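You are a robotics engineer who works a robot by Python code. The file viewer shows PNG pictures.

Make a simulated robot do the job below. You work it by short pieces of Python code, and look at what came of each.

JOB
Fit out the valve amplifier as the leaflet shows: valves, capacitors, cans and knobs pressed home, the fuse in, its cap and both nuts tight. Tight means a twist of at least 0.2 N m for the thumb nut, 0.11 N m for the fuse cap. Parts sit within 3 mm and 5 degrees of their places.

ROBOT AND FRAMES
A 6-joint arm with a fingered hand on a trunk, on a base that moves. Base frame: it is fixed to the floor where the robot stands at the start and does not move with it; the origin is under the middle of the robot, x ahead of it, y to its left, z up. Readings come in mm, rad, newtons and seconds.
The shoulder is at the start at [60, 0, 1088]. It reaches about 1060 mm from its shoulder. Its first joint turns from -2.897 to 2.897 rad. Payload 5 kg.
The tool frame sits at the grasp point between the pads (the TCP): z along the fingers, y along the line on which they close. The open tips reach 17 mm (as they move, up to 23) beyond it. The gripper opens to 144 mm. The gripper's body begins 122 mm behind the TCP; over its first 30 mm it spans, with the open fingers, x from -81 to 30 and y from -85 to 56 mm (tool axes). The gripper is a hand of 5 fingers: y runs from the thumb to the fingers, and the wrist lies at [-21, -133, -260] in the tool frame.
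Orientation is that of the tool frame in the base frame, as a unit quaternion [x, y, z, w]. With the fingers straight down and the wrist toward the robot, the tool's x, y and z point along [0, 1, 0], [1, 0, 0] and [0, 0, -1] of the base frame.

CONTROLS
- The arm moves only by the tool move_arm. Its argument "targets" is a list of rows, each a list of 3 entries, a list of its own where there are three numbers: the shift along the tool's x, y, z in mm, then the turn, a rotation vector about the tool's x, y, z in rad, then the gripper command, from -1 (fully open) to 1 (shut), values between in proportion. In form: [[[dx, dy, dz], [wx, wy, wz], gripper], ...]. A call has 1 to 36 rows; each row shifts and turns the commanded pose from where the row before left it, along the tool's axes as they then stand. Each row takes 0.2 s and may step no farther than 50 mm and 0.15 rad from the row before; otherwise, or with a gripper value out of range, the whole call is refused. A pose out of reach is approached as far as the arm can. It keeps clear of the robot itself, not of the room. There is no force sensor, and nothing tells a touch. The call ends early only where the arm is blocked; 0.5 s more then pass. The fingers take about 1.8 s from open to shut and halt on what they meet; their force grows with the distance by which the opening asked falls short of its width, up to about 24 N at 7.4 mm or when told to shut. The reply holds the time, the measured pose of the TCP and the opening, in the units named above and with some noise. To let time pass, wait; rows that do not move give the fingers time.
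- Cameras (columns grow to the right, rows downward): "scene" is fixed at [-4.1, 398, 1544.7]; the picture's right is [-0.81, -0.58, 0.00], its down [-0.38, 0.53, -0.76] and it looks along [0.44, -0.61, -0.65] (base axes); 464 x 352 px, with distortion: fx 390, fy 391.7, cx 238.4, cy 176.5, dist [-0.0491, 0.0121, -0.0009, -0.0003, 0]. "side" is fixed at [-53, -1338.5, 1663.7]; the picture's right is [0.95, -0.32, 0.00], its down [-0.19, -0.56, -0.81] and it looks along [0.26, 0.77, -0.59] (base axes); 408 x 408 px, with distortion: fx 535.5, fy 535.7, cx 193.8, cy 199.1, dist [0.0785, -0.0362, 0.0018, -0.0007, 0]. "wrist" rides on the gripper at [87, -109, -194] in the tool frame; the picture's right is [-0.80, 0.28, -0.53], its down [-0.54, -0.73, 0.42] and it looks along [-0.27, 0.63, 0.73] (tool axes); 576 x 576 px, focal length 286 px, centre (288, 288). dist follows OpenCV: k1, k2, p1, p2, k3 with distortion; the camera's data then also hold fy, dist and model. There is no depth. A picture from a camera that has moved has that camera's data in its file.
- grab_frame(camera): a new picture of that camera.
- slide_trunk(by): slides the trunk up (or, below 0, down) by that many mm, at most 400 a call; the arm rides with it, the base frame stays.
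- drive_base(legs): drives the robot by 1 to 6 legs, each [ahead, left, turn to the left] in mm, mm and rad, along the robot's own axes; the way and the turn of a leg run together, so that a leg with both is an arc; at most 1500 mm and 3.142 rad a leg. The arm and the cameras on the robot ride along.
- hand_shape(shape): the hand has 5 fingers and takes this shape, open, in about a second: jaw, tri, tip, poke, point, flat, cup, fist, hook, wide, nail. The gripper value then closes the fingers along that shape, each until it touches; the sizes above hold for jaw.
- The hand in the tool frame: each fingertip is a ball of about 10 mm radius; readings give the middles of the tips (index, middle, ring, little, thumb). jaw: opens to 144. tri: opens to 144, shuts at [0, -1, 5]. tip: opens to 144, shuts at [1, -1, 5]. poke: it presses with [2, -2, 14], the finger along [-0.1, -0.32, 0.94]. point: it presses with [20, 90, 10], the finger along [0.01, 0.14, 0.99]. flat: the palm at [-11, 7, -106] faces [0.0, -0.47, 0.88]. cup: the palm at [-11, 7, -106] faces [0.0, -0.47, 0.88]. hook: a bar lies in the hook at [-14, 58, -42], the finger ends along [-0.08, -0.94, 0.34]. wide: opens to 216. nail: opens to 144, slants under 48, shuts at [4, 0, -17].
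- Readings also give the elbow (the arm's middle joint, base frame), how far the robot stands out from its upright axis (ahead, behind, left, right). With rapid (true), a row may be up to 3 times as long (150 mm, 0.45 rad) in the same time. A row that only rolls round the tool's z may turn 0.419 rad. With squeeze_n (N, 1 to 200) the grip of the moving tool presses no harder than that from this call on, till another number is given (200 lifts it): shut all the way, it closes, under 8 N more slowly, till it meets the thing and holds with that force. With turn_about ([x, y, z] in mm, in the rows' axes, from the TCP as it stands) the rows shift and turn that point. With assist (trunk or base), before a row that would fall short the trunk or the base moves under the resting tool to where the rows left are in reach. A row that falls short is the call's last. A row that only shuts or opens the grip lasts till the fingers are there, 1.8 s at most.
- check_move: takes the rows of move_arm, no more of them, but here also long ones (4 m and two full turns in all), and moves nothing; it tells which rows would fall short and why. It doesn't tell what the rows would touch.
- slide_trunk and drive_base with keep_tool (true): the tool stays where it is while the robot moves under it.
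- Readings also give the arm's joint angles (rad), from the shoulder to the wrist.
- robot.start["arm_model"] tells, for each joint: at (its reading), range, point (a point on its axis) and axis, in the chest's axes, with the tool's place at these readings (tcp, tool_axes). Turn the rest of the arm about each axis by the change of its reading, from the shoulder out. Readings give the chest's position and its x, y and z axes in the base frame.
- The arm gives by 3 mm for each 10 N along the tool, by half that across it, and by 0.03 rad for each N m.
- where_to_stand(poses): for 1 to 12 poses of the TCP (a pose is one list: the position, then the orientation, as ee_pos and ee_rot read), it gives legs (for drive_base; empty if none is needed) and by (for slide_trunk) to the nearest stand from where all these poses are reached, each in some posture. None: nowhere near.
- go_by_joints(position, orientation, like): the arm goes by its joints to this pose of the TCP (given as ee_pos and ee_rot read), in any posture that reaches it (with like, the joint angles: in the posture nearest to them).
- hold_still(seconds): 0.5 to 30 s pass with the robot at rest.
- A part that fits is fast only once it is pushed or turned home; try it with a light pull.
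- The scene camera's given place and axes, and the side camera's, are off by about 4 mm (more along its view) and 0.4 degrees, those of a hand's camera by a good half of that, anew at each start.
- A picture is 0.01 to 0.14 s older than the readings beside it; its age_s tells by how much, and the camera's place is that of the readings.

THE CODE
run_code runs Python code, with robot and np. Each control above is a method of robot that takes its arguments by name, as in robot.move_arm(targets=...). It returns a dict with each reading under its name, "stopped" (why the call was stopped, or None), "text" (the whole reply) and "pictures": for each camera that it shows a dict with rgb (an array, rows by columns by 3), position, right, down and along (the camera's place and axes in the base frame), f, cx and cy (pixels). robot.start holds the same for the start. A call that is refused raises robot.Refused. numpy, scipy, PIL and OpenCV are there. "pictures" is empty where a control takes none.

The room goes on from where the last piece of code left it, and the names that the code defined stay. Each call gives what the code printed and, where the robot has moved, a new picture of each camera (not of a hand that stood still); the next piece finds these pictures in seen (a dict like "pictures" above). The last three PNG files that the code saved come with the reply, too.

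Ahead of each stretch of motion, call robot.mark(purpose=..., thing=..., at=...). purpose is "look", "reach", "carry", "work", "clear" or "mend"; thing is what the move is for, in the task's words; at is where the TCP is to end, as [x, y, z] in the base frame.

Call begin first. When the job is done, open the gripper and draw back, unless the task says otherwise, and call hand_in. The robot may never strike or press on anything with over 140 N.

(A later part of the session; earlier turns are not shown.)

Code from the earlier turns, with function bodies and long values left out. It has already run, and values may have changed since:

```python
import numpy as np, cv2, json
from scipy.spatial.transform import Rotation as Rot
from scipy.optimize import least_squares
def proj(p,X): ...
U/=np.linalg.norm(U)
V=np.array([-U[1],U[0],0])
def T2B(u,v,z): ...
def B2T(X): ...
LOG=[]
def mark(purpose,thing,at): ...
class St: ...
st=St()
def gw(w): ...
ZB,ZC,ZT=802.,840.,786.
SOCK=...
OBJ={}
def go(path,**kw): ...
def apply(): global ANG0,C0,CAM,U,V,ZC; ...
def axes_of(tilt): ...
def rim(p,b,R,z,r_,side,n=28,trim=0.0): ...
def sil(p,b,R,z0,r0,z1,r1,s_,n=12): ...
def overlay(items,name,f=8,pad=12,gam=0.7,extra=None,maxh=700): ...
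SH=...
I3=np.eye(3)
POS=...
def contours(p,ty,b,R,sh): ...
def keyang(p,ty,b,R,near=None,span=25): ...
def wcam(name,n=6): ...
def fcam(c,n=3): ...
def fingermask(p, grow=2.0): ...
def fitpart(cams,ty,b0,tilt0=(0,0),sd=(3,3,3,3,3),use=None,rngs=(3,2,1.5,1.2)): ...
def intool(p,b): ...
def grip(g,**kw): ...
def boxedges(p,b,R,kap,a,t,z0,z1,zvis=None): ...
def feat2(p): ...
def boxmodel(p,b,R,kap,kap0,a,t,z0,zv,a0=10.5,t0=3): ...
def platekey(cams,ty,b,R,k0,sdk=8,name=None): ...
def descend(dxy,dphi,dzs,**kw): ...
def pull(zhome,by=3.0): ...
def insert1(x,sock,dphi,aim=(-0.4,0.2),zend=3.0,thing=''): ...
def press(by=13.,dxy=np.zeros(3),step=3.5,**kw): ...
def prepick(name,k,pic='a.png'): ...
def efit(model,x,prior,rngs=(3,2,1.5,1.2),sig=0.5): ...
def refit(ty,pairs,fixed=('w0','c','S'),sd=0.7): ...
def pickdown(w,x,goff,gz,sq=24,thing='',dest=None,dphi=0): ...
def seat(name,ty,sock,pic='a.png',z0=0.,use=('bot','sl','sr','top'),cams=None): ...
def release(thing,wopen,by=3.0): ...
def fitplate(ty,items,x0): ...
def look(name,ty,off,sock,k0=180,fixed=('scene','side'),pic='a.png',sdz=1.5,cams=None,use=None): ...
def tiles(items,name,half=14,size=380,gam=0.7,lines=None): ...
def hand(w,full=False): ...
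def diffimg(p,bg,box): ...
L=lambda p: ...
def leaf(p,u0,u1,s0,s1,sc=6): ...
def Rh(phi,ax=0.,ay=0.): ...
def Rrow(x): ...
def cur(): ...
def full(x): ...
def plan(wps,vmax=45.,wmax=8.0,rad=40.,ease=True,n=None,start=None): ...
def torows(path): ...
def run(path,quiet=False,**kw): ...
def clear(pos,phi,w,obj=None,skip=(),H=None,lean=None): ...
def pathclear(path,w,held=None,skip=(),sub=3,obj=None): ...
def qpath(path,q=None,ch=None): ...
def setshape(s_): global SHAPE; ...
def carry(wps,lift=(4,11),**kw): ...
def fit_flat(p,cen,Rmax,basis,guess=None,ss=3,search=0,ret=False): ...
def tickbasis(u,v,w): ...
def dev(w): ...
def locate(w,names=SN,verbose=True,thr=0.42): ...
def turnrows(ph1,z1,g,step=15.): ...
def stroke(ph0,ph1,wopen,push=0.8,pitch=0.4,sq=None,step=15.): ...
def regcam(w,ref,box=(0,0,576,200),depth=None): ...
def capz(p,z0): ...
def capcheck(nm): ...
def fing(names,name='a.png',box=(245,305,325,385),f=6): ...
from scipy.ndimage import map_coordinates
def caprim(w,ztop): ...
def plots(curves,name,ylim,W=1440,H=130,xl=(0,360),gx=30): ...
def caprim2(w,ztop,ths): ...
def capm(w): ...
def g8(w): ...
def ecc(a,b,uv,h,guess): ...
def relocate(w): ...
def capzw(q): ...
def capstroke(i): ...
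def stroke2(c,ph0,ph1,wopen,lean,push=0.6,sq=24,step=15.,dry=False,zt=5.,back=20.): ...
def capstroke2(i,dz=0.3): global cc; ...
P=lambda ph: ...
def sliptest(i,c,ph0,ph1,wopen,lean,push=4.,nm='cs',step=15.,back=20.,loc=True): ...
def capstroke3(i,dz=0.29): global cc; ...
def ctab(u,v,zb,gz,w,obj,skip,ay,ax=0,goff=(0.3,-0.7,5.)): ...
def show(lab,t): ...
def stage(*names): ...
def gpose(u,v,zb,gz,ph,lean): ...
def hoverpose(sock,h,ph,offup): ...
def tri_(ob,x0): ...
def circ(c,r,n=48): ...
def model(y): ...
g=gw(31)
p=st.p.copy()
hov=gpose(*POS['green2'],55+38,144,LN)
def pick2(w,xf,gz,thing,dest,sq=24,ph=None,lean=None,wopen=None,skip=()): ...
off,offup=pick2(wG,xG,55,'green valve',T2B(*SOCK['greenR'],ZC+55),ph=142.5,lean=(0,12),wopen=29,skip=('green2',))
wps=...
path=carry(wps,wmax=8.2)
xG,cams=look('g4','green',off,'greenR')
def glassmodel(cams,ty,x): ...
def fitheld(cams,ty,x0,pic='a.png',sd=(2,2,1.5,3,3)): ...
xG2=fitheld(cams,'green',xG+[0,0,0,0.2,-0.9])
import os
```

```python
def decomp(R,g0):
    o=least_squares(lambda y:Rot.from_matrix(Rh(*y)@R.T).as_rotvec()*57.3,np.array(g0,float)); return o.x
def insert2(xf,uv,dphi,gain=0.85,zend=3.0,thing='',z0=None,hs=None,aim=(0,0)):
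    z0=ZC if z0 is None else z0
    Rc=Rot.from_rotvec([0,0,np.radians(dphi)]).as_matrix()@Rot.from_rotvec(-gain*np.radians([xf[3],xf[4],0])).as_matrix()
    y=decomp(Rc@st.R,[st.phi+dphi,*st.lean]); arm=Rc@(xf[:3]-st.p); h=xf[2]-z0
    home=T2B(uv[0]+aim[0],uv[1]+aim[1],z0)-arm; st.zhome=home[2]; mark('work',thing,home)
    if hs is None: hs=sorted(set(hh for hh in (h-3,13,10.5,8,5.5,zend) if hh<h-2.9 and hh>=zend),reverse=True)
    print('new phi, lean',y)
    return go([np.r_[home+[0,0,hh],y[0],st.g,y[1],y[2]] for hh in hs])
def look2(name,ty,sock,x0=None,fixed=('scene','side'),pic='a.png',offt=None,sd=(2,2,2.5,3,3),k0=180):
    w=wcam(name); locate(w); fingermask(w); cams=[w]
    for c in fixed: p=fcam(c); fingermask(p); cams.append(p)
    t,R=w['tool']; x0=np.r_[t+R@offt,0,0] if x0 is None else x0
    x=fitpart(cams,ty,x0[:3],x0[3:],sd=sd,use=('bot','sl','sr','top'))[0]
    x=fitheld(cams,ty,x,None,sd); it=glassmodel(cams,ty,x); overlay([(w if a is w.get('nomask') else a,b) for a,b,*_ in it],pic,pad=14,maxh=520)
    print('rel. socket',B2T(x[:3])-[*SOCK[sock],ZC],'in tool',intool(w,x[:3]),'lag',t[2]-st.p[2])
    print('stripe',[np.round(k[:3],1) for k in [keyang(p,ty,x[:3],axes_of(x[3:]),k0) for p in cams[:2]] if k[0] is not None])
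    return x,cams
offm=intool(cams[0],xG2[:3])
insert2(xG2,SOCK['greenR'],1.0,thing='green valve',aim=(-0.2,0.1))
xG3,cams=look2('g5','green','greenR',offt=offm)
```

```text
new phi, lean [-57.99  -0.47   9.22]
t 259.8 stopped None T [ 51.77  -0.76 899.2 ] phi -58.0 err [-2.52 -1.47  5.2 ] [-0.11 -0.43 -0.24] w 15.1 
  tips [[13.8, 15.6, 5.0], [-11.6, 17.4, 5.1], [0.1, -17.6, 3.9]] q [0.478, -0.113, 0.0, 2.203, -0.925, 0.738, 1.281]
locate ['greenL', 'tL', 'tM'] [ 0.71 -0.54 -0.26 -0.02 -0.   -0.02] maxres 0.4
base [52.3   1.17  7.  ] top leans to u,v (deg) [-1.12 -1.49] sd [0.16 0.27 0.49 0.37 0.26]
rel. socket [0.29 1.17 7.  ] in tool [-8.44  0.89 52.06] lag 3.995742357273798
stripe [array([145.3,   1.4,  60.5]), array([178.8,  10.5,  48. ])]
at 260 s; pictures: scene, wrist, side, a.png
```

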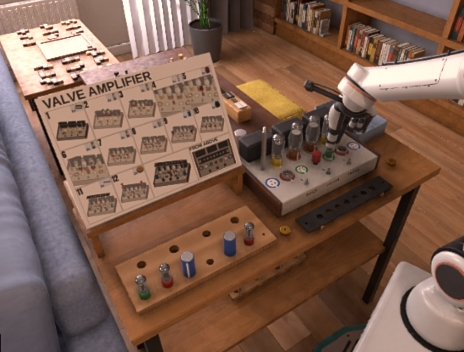

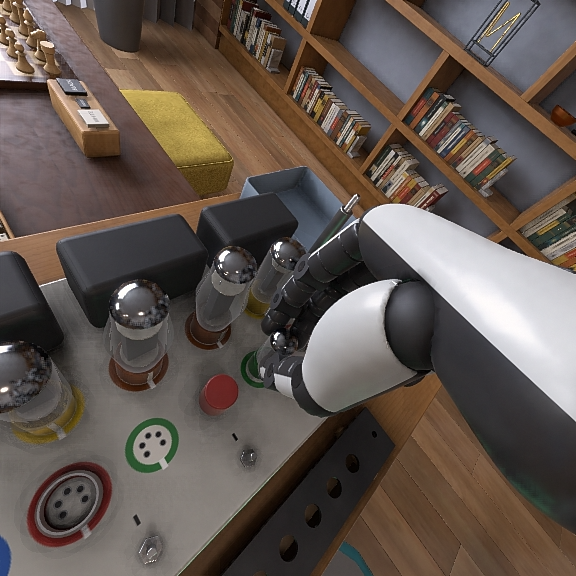

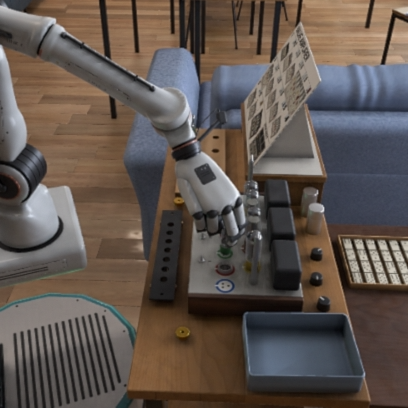

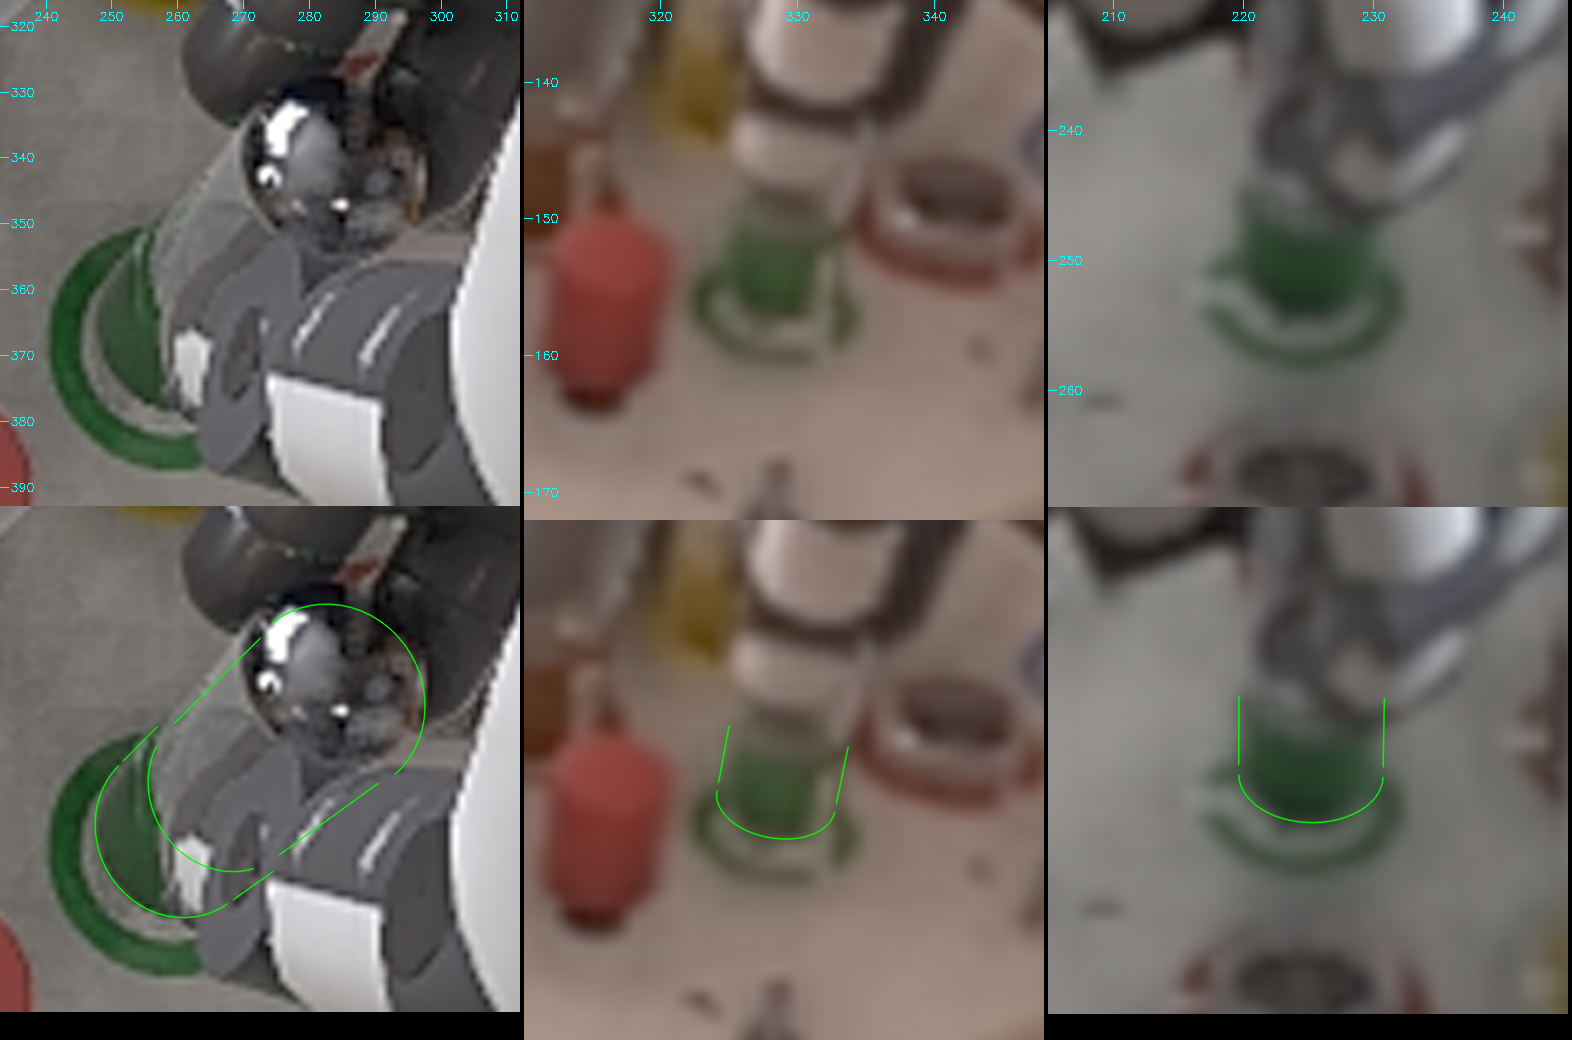

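```python
def press(by=13.,dxy=np.zeros(3),step=3.5,**kw):
    d=st.p[2]-(st.zhome-by); n=int(np.ceil(d/step)); p0=st.p.copy()
    return go([np.r_[p0+np.r_[dxy[:2],-dz],st.phi,st.g,st.lean] for dz in list(np.linspace(0,d,n+1)[1:])+[d]],**kw)
press(3,-0.6*V)
xG4,cams=look2('g6','green','greenR',offt=offm)
```

```text
t 260.8 stopped None T [ 51.77  -1.3  894.3 ] phi -58.0 err [-2.46 -1.49  6.3 ] [-0.22 -0.55 -0.25] w 15.2 
  tips [[13.8, 15.6, 5.0], [-11.6, 17.4, 5.1], [0.1, -17.6, 3.9]] q [0.48, -0.108, 0.0, 2.211, -0.935, 0.724, 1.3]
locate ['greenL', 'tL', 'tM'] [ 0.72 -0.41 -0.65 -0.03 -0.   -0.02] maxres 0.6
base [49.93  0.08  3.49] top leans to u,v (deg) [ 1.03 -1.06] sd [0.17 0.31 0.66 0.44 0.29]
rel. socket [-2.08  0.08  3.49] in tool [-7.69 -1.65 51.22] lag 5.558786108545064
stripe [array([155.4,   1.4,  60.5]), array([-177.1,    7.4,   53. ])]
at 261 s; pictures: scene, wrist, side, a.png
```

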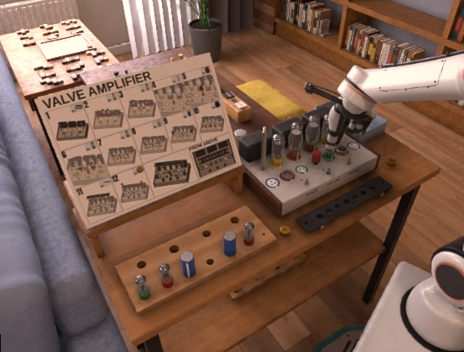

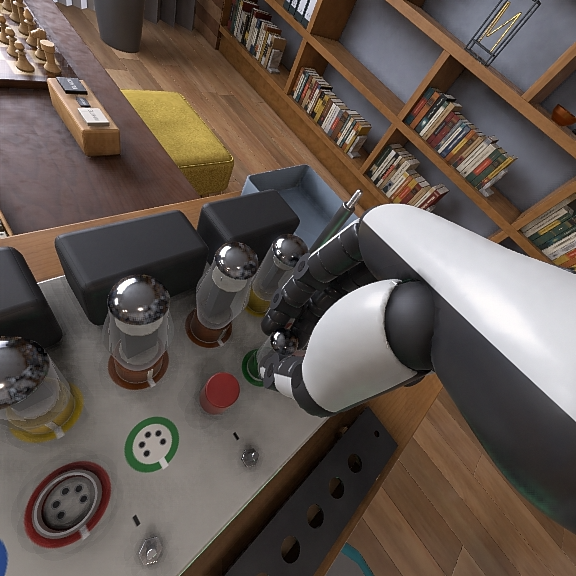

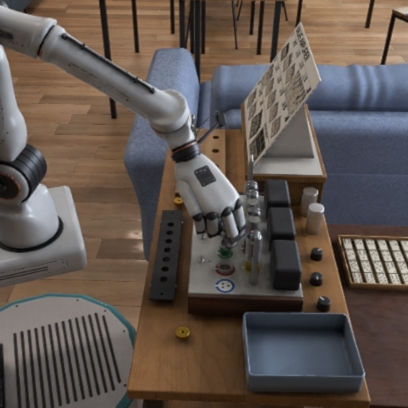

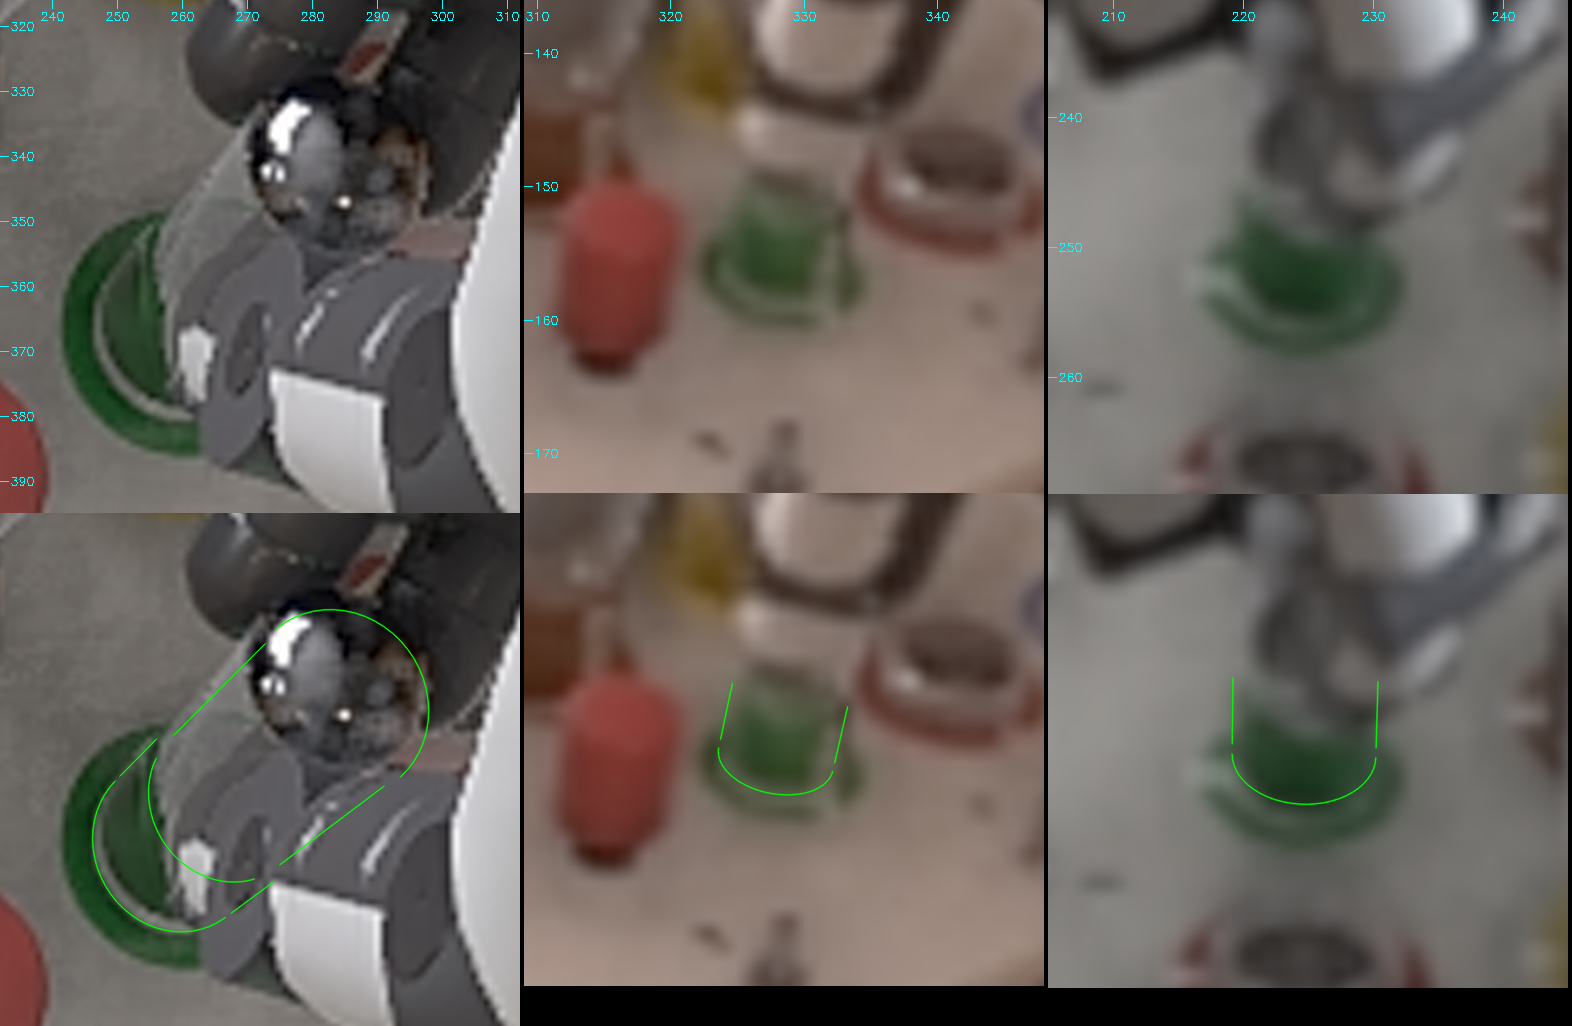

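```python
press(11)
w=wcam('g7'); locate(w,verbose=False); dev(w); t,R=w['tool']; print('base by hand',B2T(t+R@offm)-[*SOCK['greenR'],ZC])
tiles([(w,T2B(*SOCK['greenR'],ZC+8)),(fcam('scene',4),T2B(*SOCK['greenR'],ZC+8)),(fcam('side',4),T2B(*SOCK['greenR'],ZC+8))],'a.png',half=20,size=450,lines=lambda p:[rim(p,T2B(*SOCK['greenR'],ZC),I3,0,12.5,'near')])
```

```text
t 261.7 stopped None T [ 50.05  -0.46 891.6 ] phi -58.0 err [-1.06 -0.19 11.6 ] [-0.32 -0.79 -0.14] w 15.5 
  tips [[13.8, 15.6, 5.0], [-11.6, 17.4, 5.1], [0.1, -17.6, 3.9]] q [0.478, -0.105, 0.0, 2.218, -0.948, 0.712, 1.321]
dev u,v,z [ 1.7  -0.78 10.98] rot [-0.3  -0.75 -0.2 ]
base by hand [-0.1   1.02 -0.32]
at 262 s; pictures: scene, wrist, side, a.png
```

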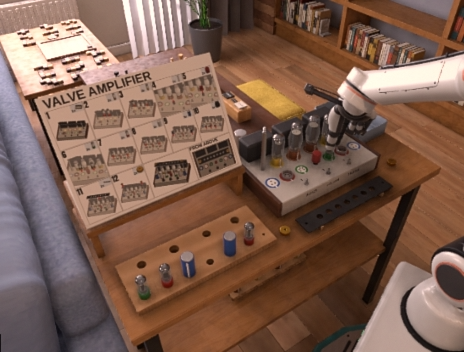

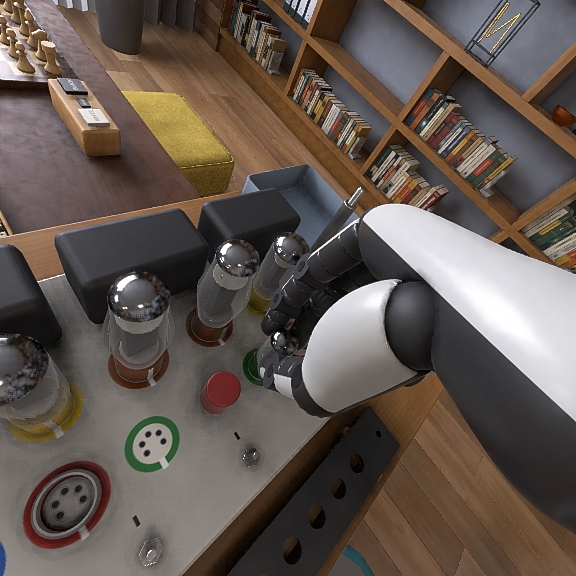

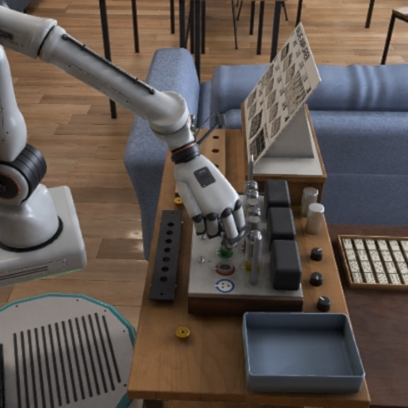

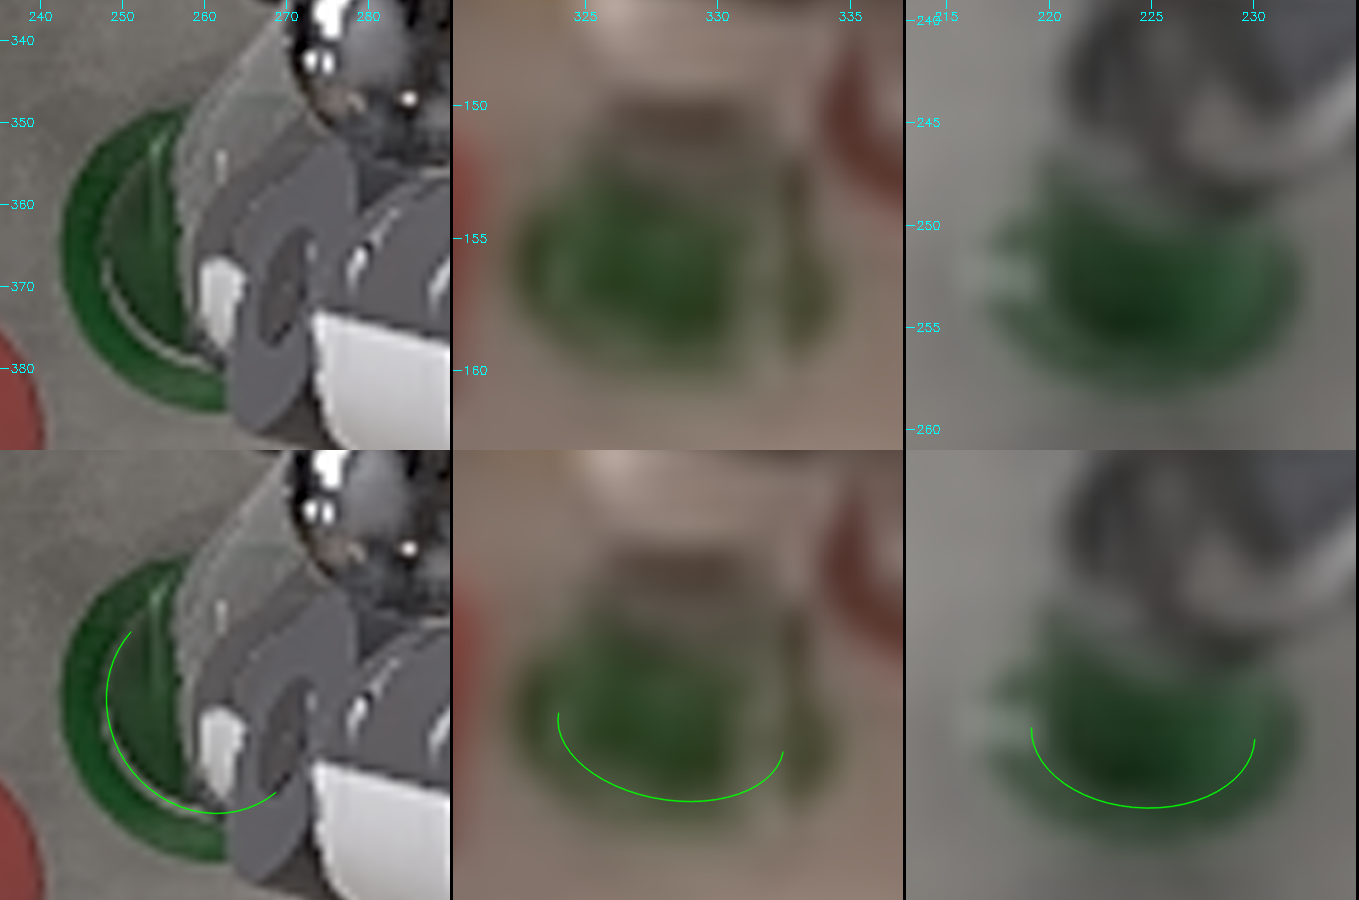

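```python
release('green valve',28)
OBJ['greenR']=['green',*SOCK['greenR'],ZC]
g=gw(31); p=st.p.copy(); hov=gpose(*POS['green1'],56+35,-24,(0,0))
wps=[(p+[0,0,55]-4*V,st.phi-3,gw(28),20),(T2B(-40,-80,985),-58,g,50,(0,6)),(T2B(-480,-108,945),-32,g,80,(0,0)),(hov,-24,g,None,(0,0))]
path=plan(wps); c1=pathclear(path[:3],28,skip=('greenR',))[0]; c2=pathclear(path[2:],31)[0]; print(len(path),c1,c2)
assert c1[0]>3 and c2[0]>2
mark('reach','green valve',hov); go(path)
wG,xG=prepick('g8','green1')
```

```text
pull: lag -1.0 w 14.1
Traceback (most recent call last):
  File "code125", line 1, in <module>
    release('green valve',28)
    ~~~~~~~^^^^^^^^^^^^^^^^^^
  File "code55", line 17, in release
    assert lag<-1.2,'the pull may have freed it'
           ^^^^^^^^
AssertionError: the pull may have freed it
at 263 s; pictures: scene, wrist, side
```

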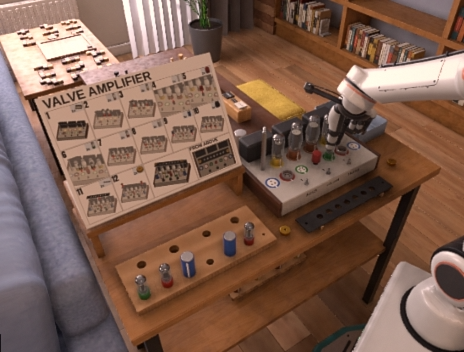

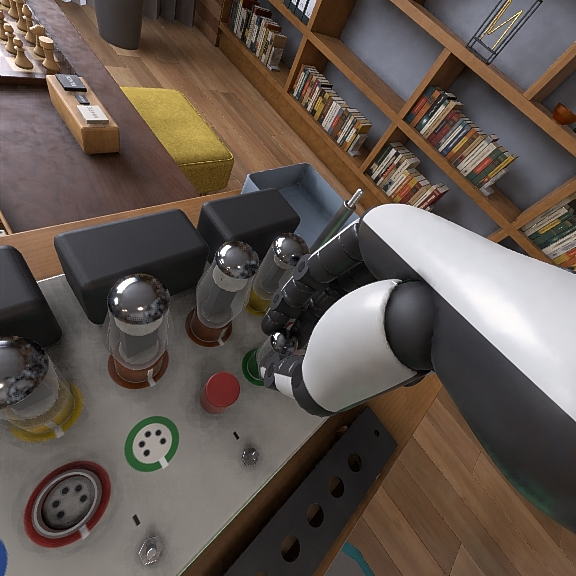

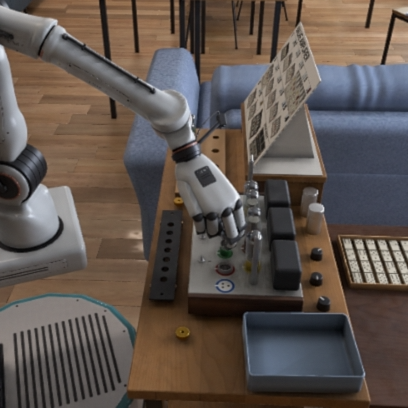

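```python
w=wcam('g7p'); locate(w,verbose=False); dev(w); t,R=w['tool']; print('base by hand',B2T(t+R@offm)-[*SOCK['greenR'],ZC])
c=T2B(*SOCK['greenR'],ZC+4)
tiles([(CAM['g7'],c),(w,c),(fcam('side',4),c)],'a.png',half=16,size=450,lines=lambda p:[rim(p,T2B(*SOCK['greenR'],ZC),I3,0,12.5,'near')])
```

```text
dev u,v,z [ 1.85 -0.81 -1.52] rot [ 0.08 -0.26 -0.33]
base by hand [-0.12  0.44  1.17]
at 263 s; pictures: a.png
```

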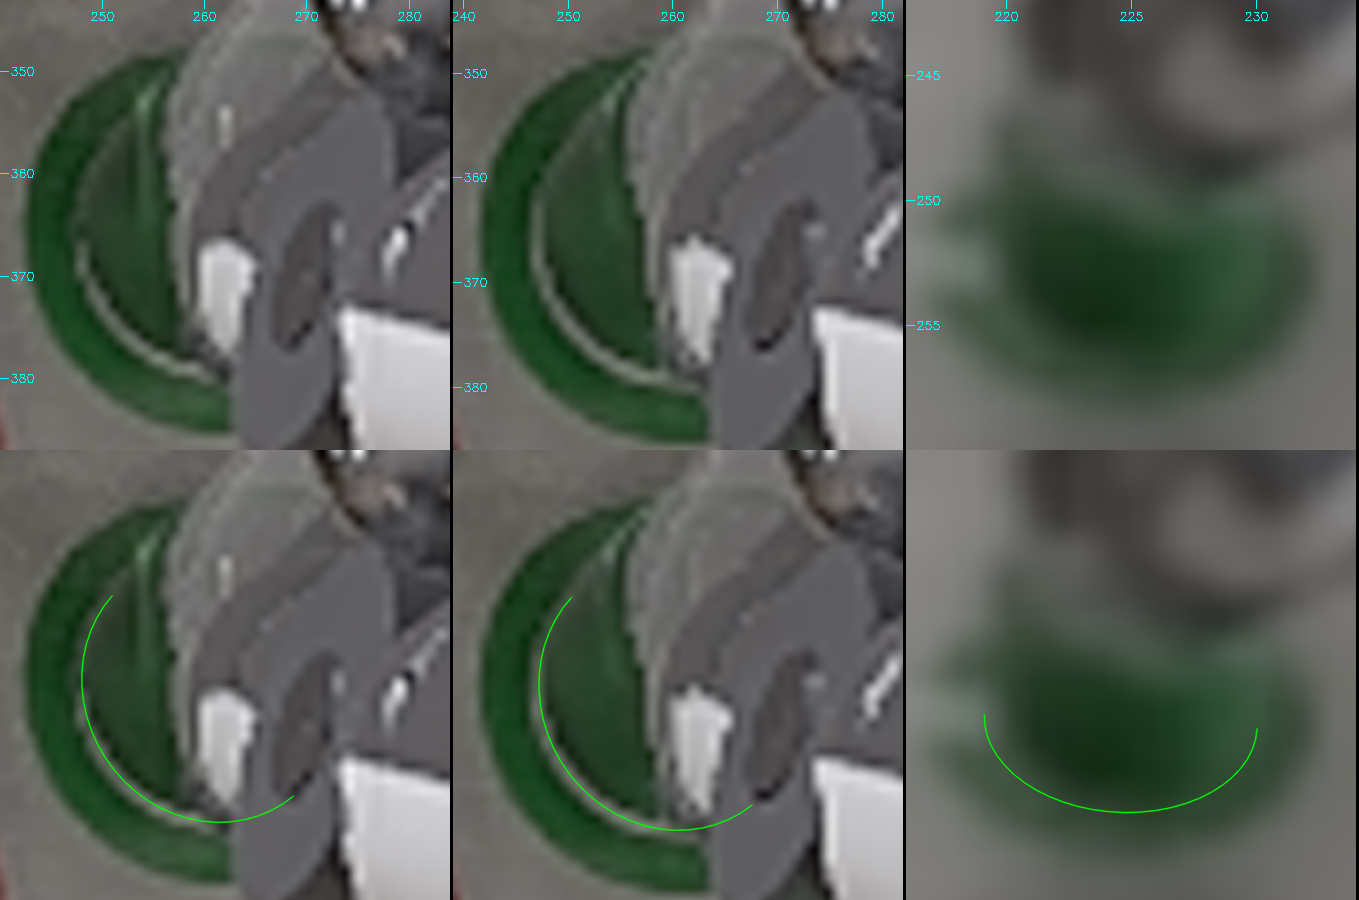

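```python
go([np.r_[st.p+[0,0,1.6],st.phi,st.g,st.lean]],quiet=True)
w=wcam('g7q'); locate(w,verbose=False); dev(w); t,R=w['tool']; print('base by hand',B2T(t+R@offm)-[*SOCK['greenR'],ZC])
tiles([(CAM['g7'],c),(CAM['g7p'],c),(w,c)],'a.png',half=16,size=450,lines=lambda p:[rim(p,T2B(*SOCK['greenR'],ZC),I3,0,12.5,'near')])
```

```text
dev u,v,z [ 2.01 -0.5  -2.34] rot [ 0.11 -0.22 -0.35]
base by hand [0.03 0.7  1.95]
at 263 s; pictures: scene, wrist, side, a.png
```

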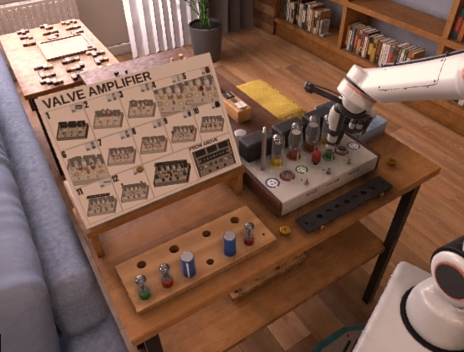

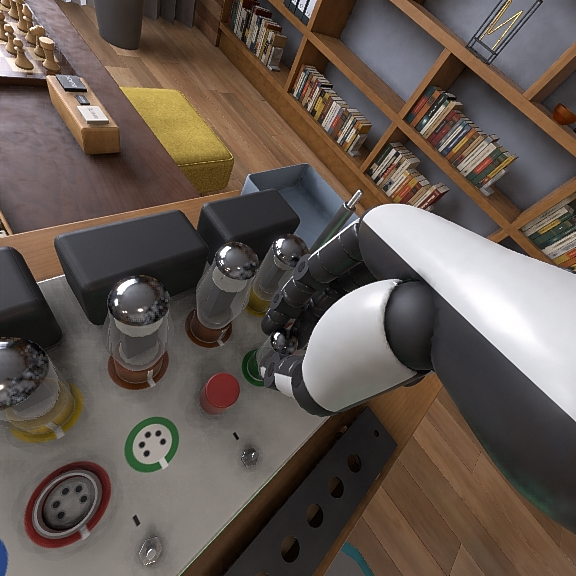

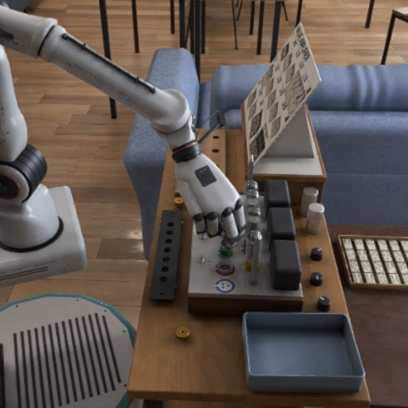

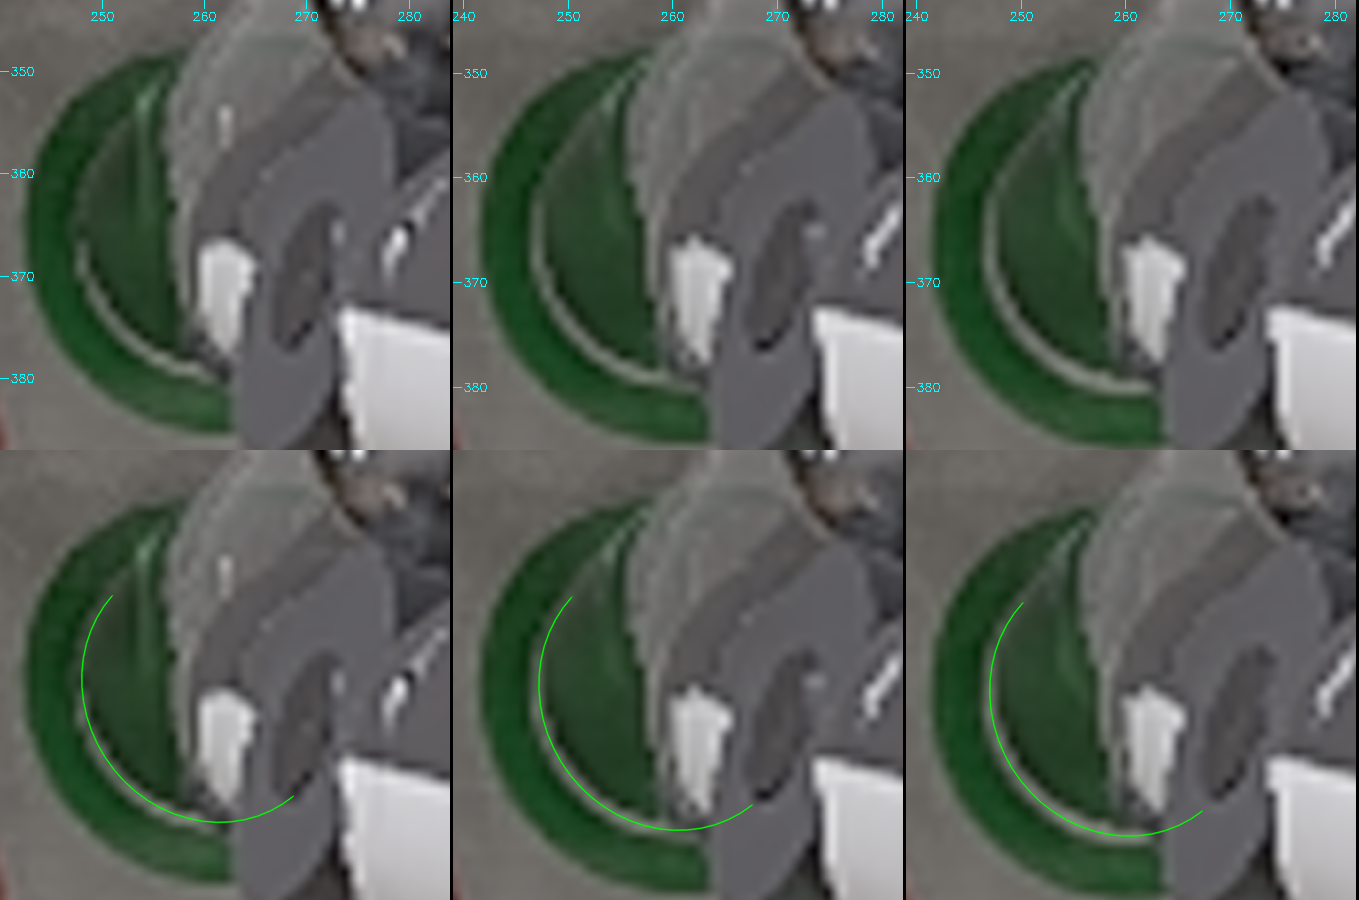

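```python
def ringw(p,sock,r0,angs):
    """radius of the foot's lower edge as seen at chassis level, near side"""
    c=T2B(*SOCK[sock],ZC); d=p['position']-c; a0=np.arctan2(d[1],d[0]); rr=np.linspace(r0-3,r0+7,81); out=[]
    for a in np.radians(angs):
        uv=proj(p,c+rr[:,None]*np.array([np.cos(a0+a),np.sin(a0+a),0])); out.append(map_coordinates(p['rgb'][...,2].astype(float),[uv[:,1],uv[:,0]],order=1))
    return rr,np.mean(out,0)
cur_=[]
for s,r0,vs in [('brownL',16,['g7','g5']),('brownR',16,['g7','g5']),('yellowL',14.5,['g7','g5']),('yellowR',14.5,['g7']),('greenR',12.5,['g6','g7','g7p','g7q'])]:
    for v in vs:
        rr,pr=ringw(CAM[v],s,r0,np.arange(-35,11,3) if s=='greenR' else np.arange(-30,16,3)); cur_.append((s+' '+v,rr-r0,pr))
plots(cur_,'a.png',(0,130),W=1000,H=95,xl=(-3,7),gx=1)
tiles([(w,T2B(*SOCK[s],ZC)) for s in('yellowL','brownL','brownR','yellowR')],'b.png',half=22,size=440,lines=None)
```

```text
at 263 s; pictures: a.png, b.png
```

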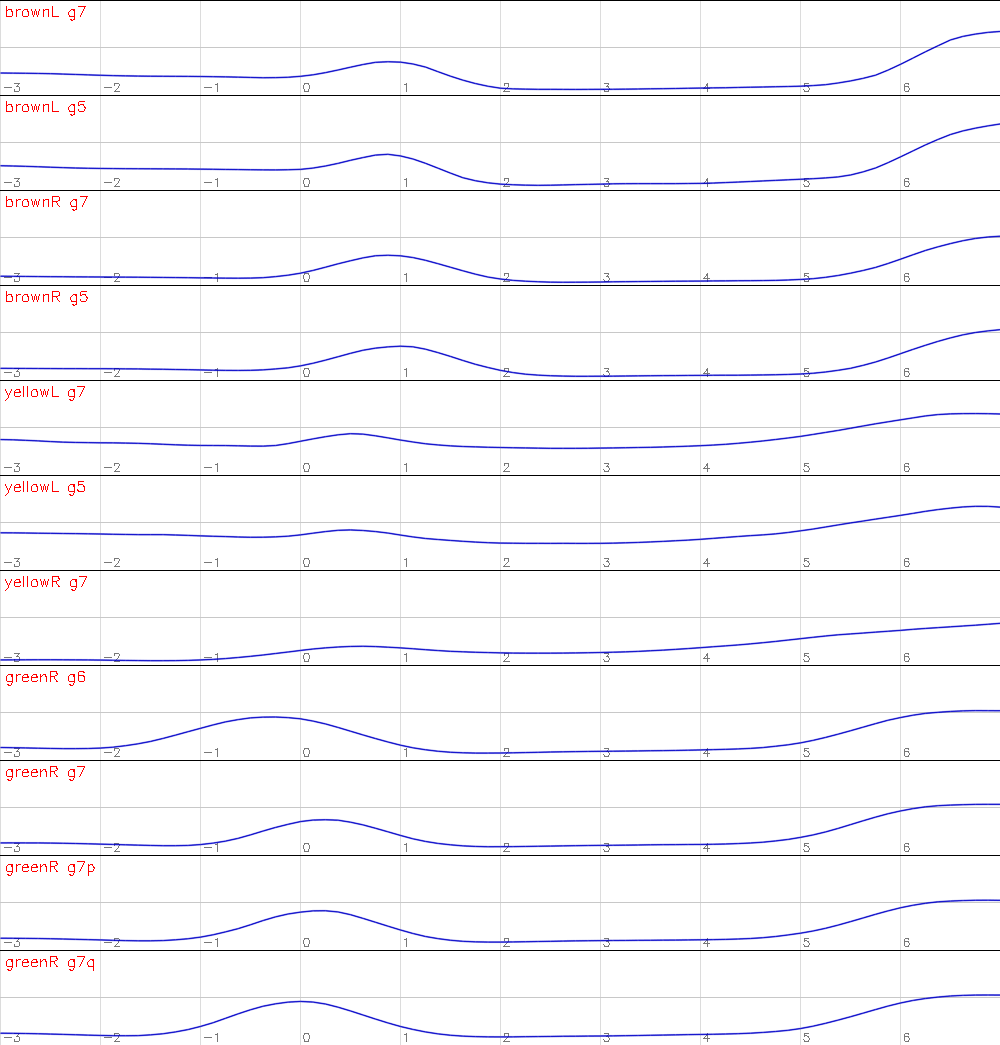

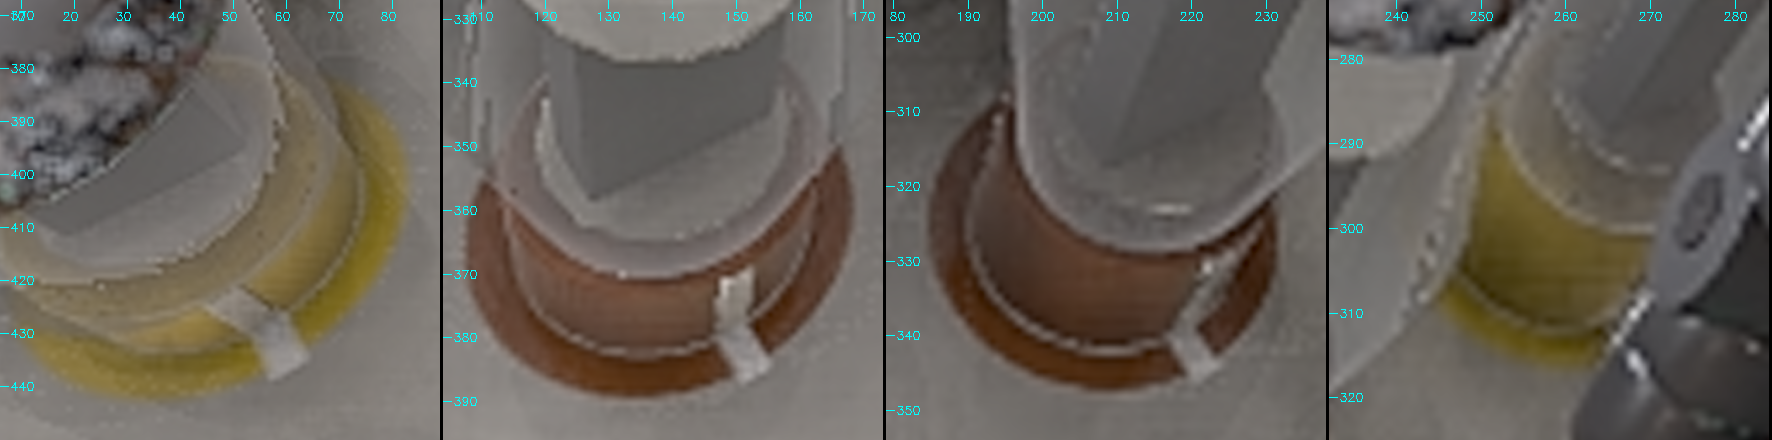

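```python
go([np.r_[st.p-[0,0,3.6],st.phi,st.g,st.lean]],quiet=True)
w=wcam('g7r'); locate(w,verbose=False); dev(w); t,R=w['tool']; print('base by hand',B2T(t+R@offm)-[*SOCK['greenR'],ZC])
def ringwidth(p,sock,r0,angs):
    rr,pr=ringw(p,sock,r0,angs); rr=rr-r0; k=(rr>-2.5)&(rr<2.2); i=np.argmax(np.where(k,pr,0)); lo=pr[:6].mean(); hi=pr[(rr>2.2)&(rr<3.2)].mean()
    a=np.interp((lo+pr[i])/2,pr[:i+1][-16:],rr[:i+1][-16:]); b=np.interp(-(hi+pr[i])/2,-pr[i:i+16],rr[i:i+16]); return round(a,2),round(b,2),round(float((pr[k]-np.where(rr[k]<rr[i],lo,hi)).sum()*0.125),1)
for v in ['g6','g7','g7p','g7q','g7r']: print(v,ringwidth(CAM[v],'greenR',12.5,np.arange(-35,11,3)),ringwidth(CAM[v],'greenR',12.5,np.arange(-75,-35,3)))
```

```text
dev u,v,z [ 2.11 -0.7   1.34] rot [ 0.03 -0.44 -0.3 ]
base by hand [0.13 0.72 2.03]
g6 (np.float64(-1.15), np.float64(0.61), 79.1) (np.float64(-0.59), np.float64(0.63), 40.0)
g7 (np.float64(-0.39), np.float64(0.91), 40.2) (np.float64(-0.61), np.float64(0.78), 16.7)
g7p (np.float64(-0.5), np.float64(0.86), 51.6) (np.float64(-0.38), np.float64(0.77), 24.7)
g7q (np.float64(-0.73), np.float64(0.74), 66.7) (np.float64(-0.54), np.float64(0.66), 38.3)
g7r (np.float64(-0.87), np.float64(0.73), 73.5) (np.float64(-0.6), np.float64(0.66), 42.5)
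at 264 s; pictures: scene, wrist, side
```

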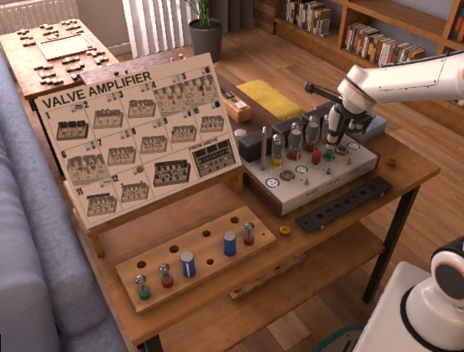

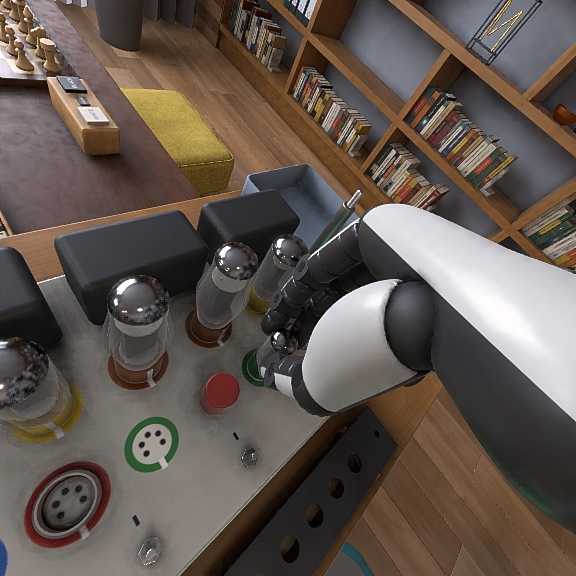

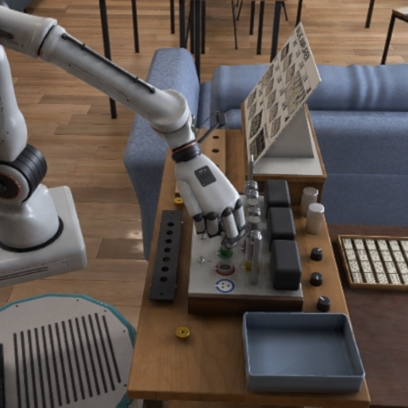

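```python
for i,r in enumerate(LOG):
    if 'ee_pos' in r and r['time_s']<95:
        T=B2T(np.array(r['ee_pos']))
        if abs(T[1]-60)<8 and abs(T[0])<110: print(i,r['time_s'],T,r['grip_width'])
for n in 'ghijklmopqstuxyz':
    p=CAM[n]; print(n,p['r']['time_s'],B2T(p['tool'][0]))
```

```text
10 22.7 [-32.56  60.57 964.4 ] 21.9
11 24.2 [-30.86  61.44 949.5 ] 21.7
12 25.1 [-32.78  60.59 945.4 ] 21.7
13 25.8 [-31.55  59.35 944.6 ] 21.8
14 26.5 [-32.12  59.45 946.9 ] 21.2
15 27.9 [-31.81  61.39 942.5 ] 19.2
16 28.7 [-31.95  61.77 941.9 ] 19.8
17 29.5 [-32.53  59.93 941.3 ] 19.6
18 30.6 [-32.77  59.73 945.5 ] 39.0
22 45.2 [ 32.81  60.75 958.7 ] 22.4
23 46.7 [ 32.49  60.2  947.2 ] 22.8
24 47.9 [ 33.48  58.76 939.6 ] 23.0
25 48.7 [ 32.55  58.39 938.5 ] 22.0
26 49.6 [ 30.89  59.36 943.3 ] 29.9
30 61.0 [ 95.85  61.96 943.8 ] 22.8
31 62.5 [ 94.76  60.35 929.6 ] 23.3
32 63.8 [ 95.58  60.46 923.3 ] 24.0
33 64.8 [ 96.38  60.88 924.3 ] 23.7
34 65.7 [ 97.02  59.52 924.7 ] 31.7
38 76.4 [-93.74  61.47 944.6 ] 23.8
39 78.0 [-95.33  60.32 930.1 ] 23.2
40 79.6 [-94.61  59.31 923.7 ] 23.6
41 80.6 [-94.75  58.83 925.  ] 22.3
42 82.2 [-94.69  58.96 923.6 ] 37.8
g 22.7 [-32.64  61.14 964.31]
h 24.2 [-31.42  61.91 948.08]
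i 25.1 [-32.23  61.57 946.37]
j 25.8 [-32.14  61.47 945.41]
k 26.5 [-32.08  60.79 946.3 ]
l 27.9 [-31.96  61.91 942.33]
m 28.7 [-32.11  61.9  941.19]
o 45.2 [ 33.77  61.86 959.85]
p 46.7 [ 32.34  61.   946.61]
q 47.9 [ 32.23  60.42 939.4 ]
s 61.0 [ 94.89  62.13 943.69]
t 62.5 [ 93.77  60.9  930.67]
u 63.8 [ 95.46  61.43 923.33]
x 76.4 [-94.19  62.11 943.75]
y 78.0 [-95.15  61.45 929.84]
z 79.6 [-95.02  61.05 923.35]
at 264 s; pictures: none, as the robot has not moved
```

```python
mark('work','green valve',np.r_[st.p[:2],st.zhome]); press(15,1.2*U-0.4*V,step=4)
w=wcam('g7s'); locate(w,verbose=False); dev(w); t,R=w['tool']; print('base by hand',B2T(t+R@offm)-[*SOCK['greenR'],ZC])
for v in ['g7','g7s']: print(v,ringwidth(CAM[v],'greenR',12.5,np.arange(-35,11,3)),ringwidth(CAM[v],'greenR',12.5,np.arange(-75,-35,3)))
tiles([(CAM['g7'],c+[0,0,15]),(w,c+[0,0,15])],'a.png',half=26,size=700)
```

```text
t 264.9 stopped None T [ 52.97  -1.37 890.  ] phi -58.0 err [-2.16 -1.62 14.  ] [-0.31 -0.91 -0.03] w 14.6 
  tips [[12.7, 15.9, 5.2], [-13.7, 17.0, 4.9], [0.1, -16.3, 4.6]] q [0.485, -0.105, 0.0, 2.218, -0.941, 0.702, 1.319]
dev u,v,z [ 1.45  0.12 14.94] rot [-0.27 -0.94 -0.06]
base by hand [ 0.76  1.67 -0.36]
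g7 (np.float64(-0.39), np.float64(0.91), 40.2) (np.float64(-0.61), np.float64(0.78), 16.7)
g7s (np.float64(-0.63), np.float64(0.82), 60.4) (np.float64(-0.44), np.float64(1.04), 24.3)
at 265 s; pictures: scene, wrist, side, a.png
```

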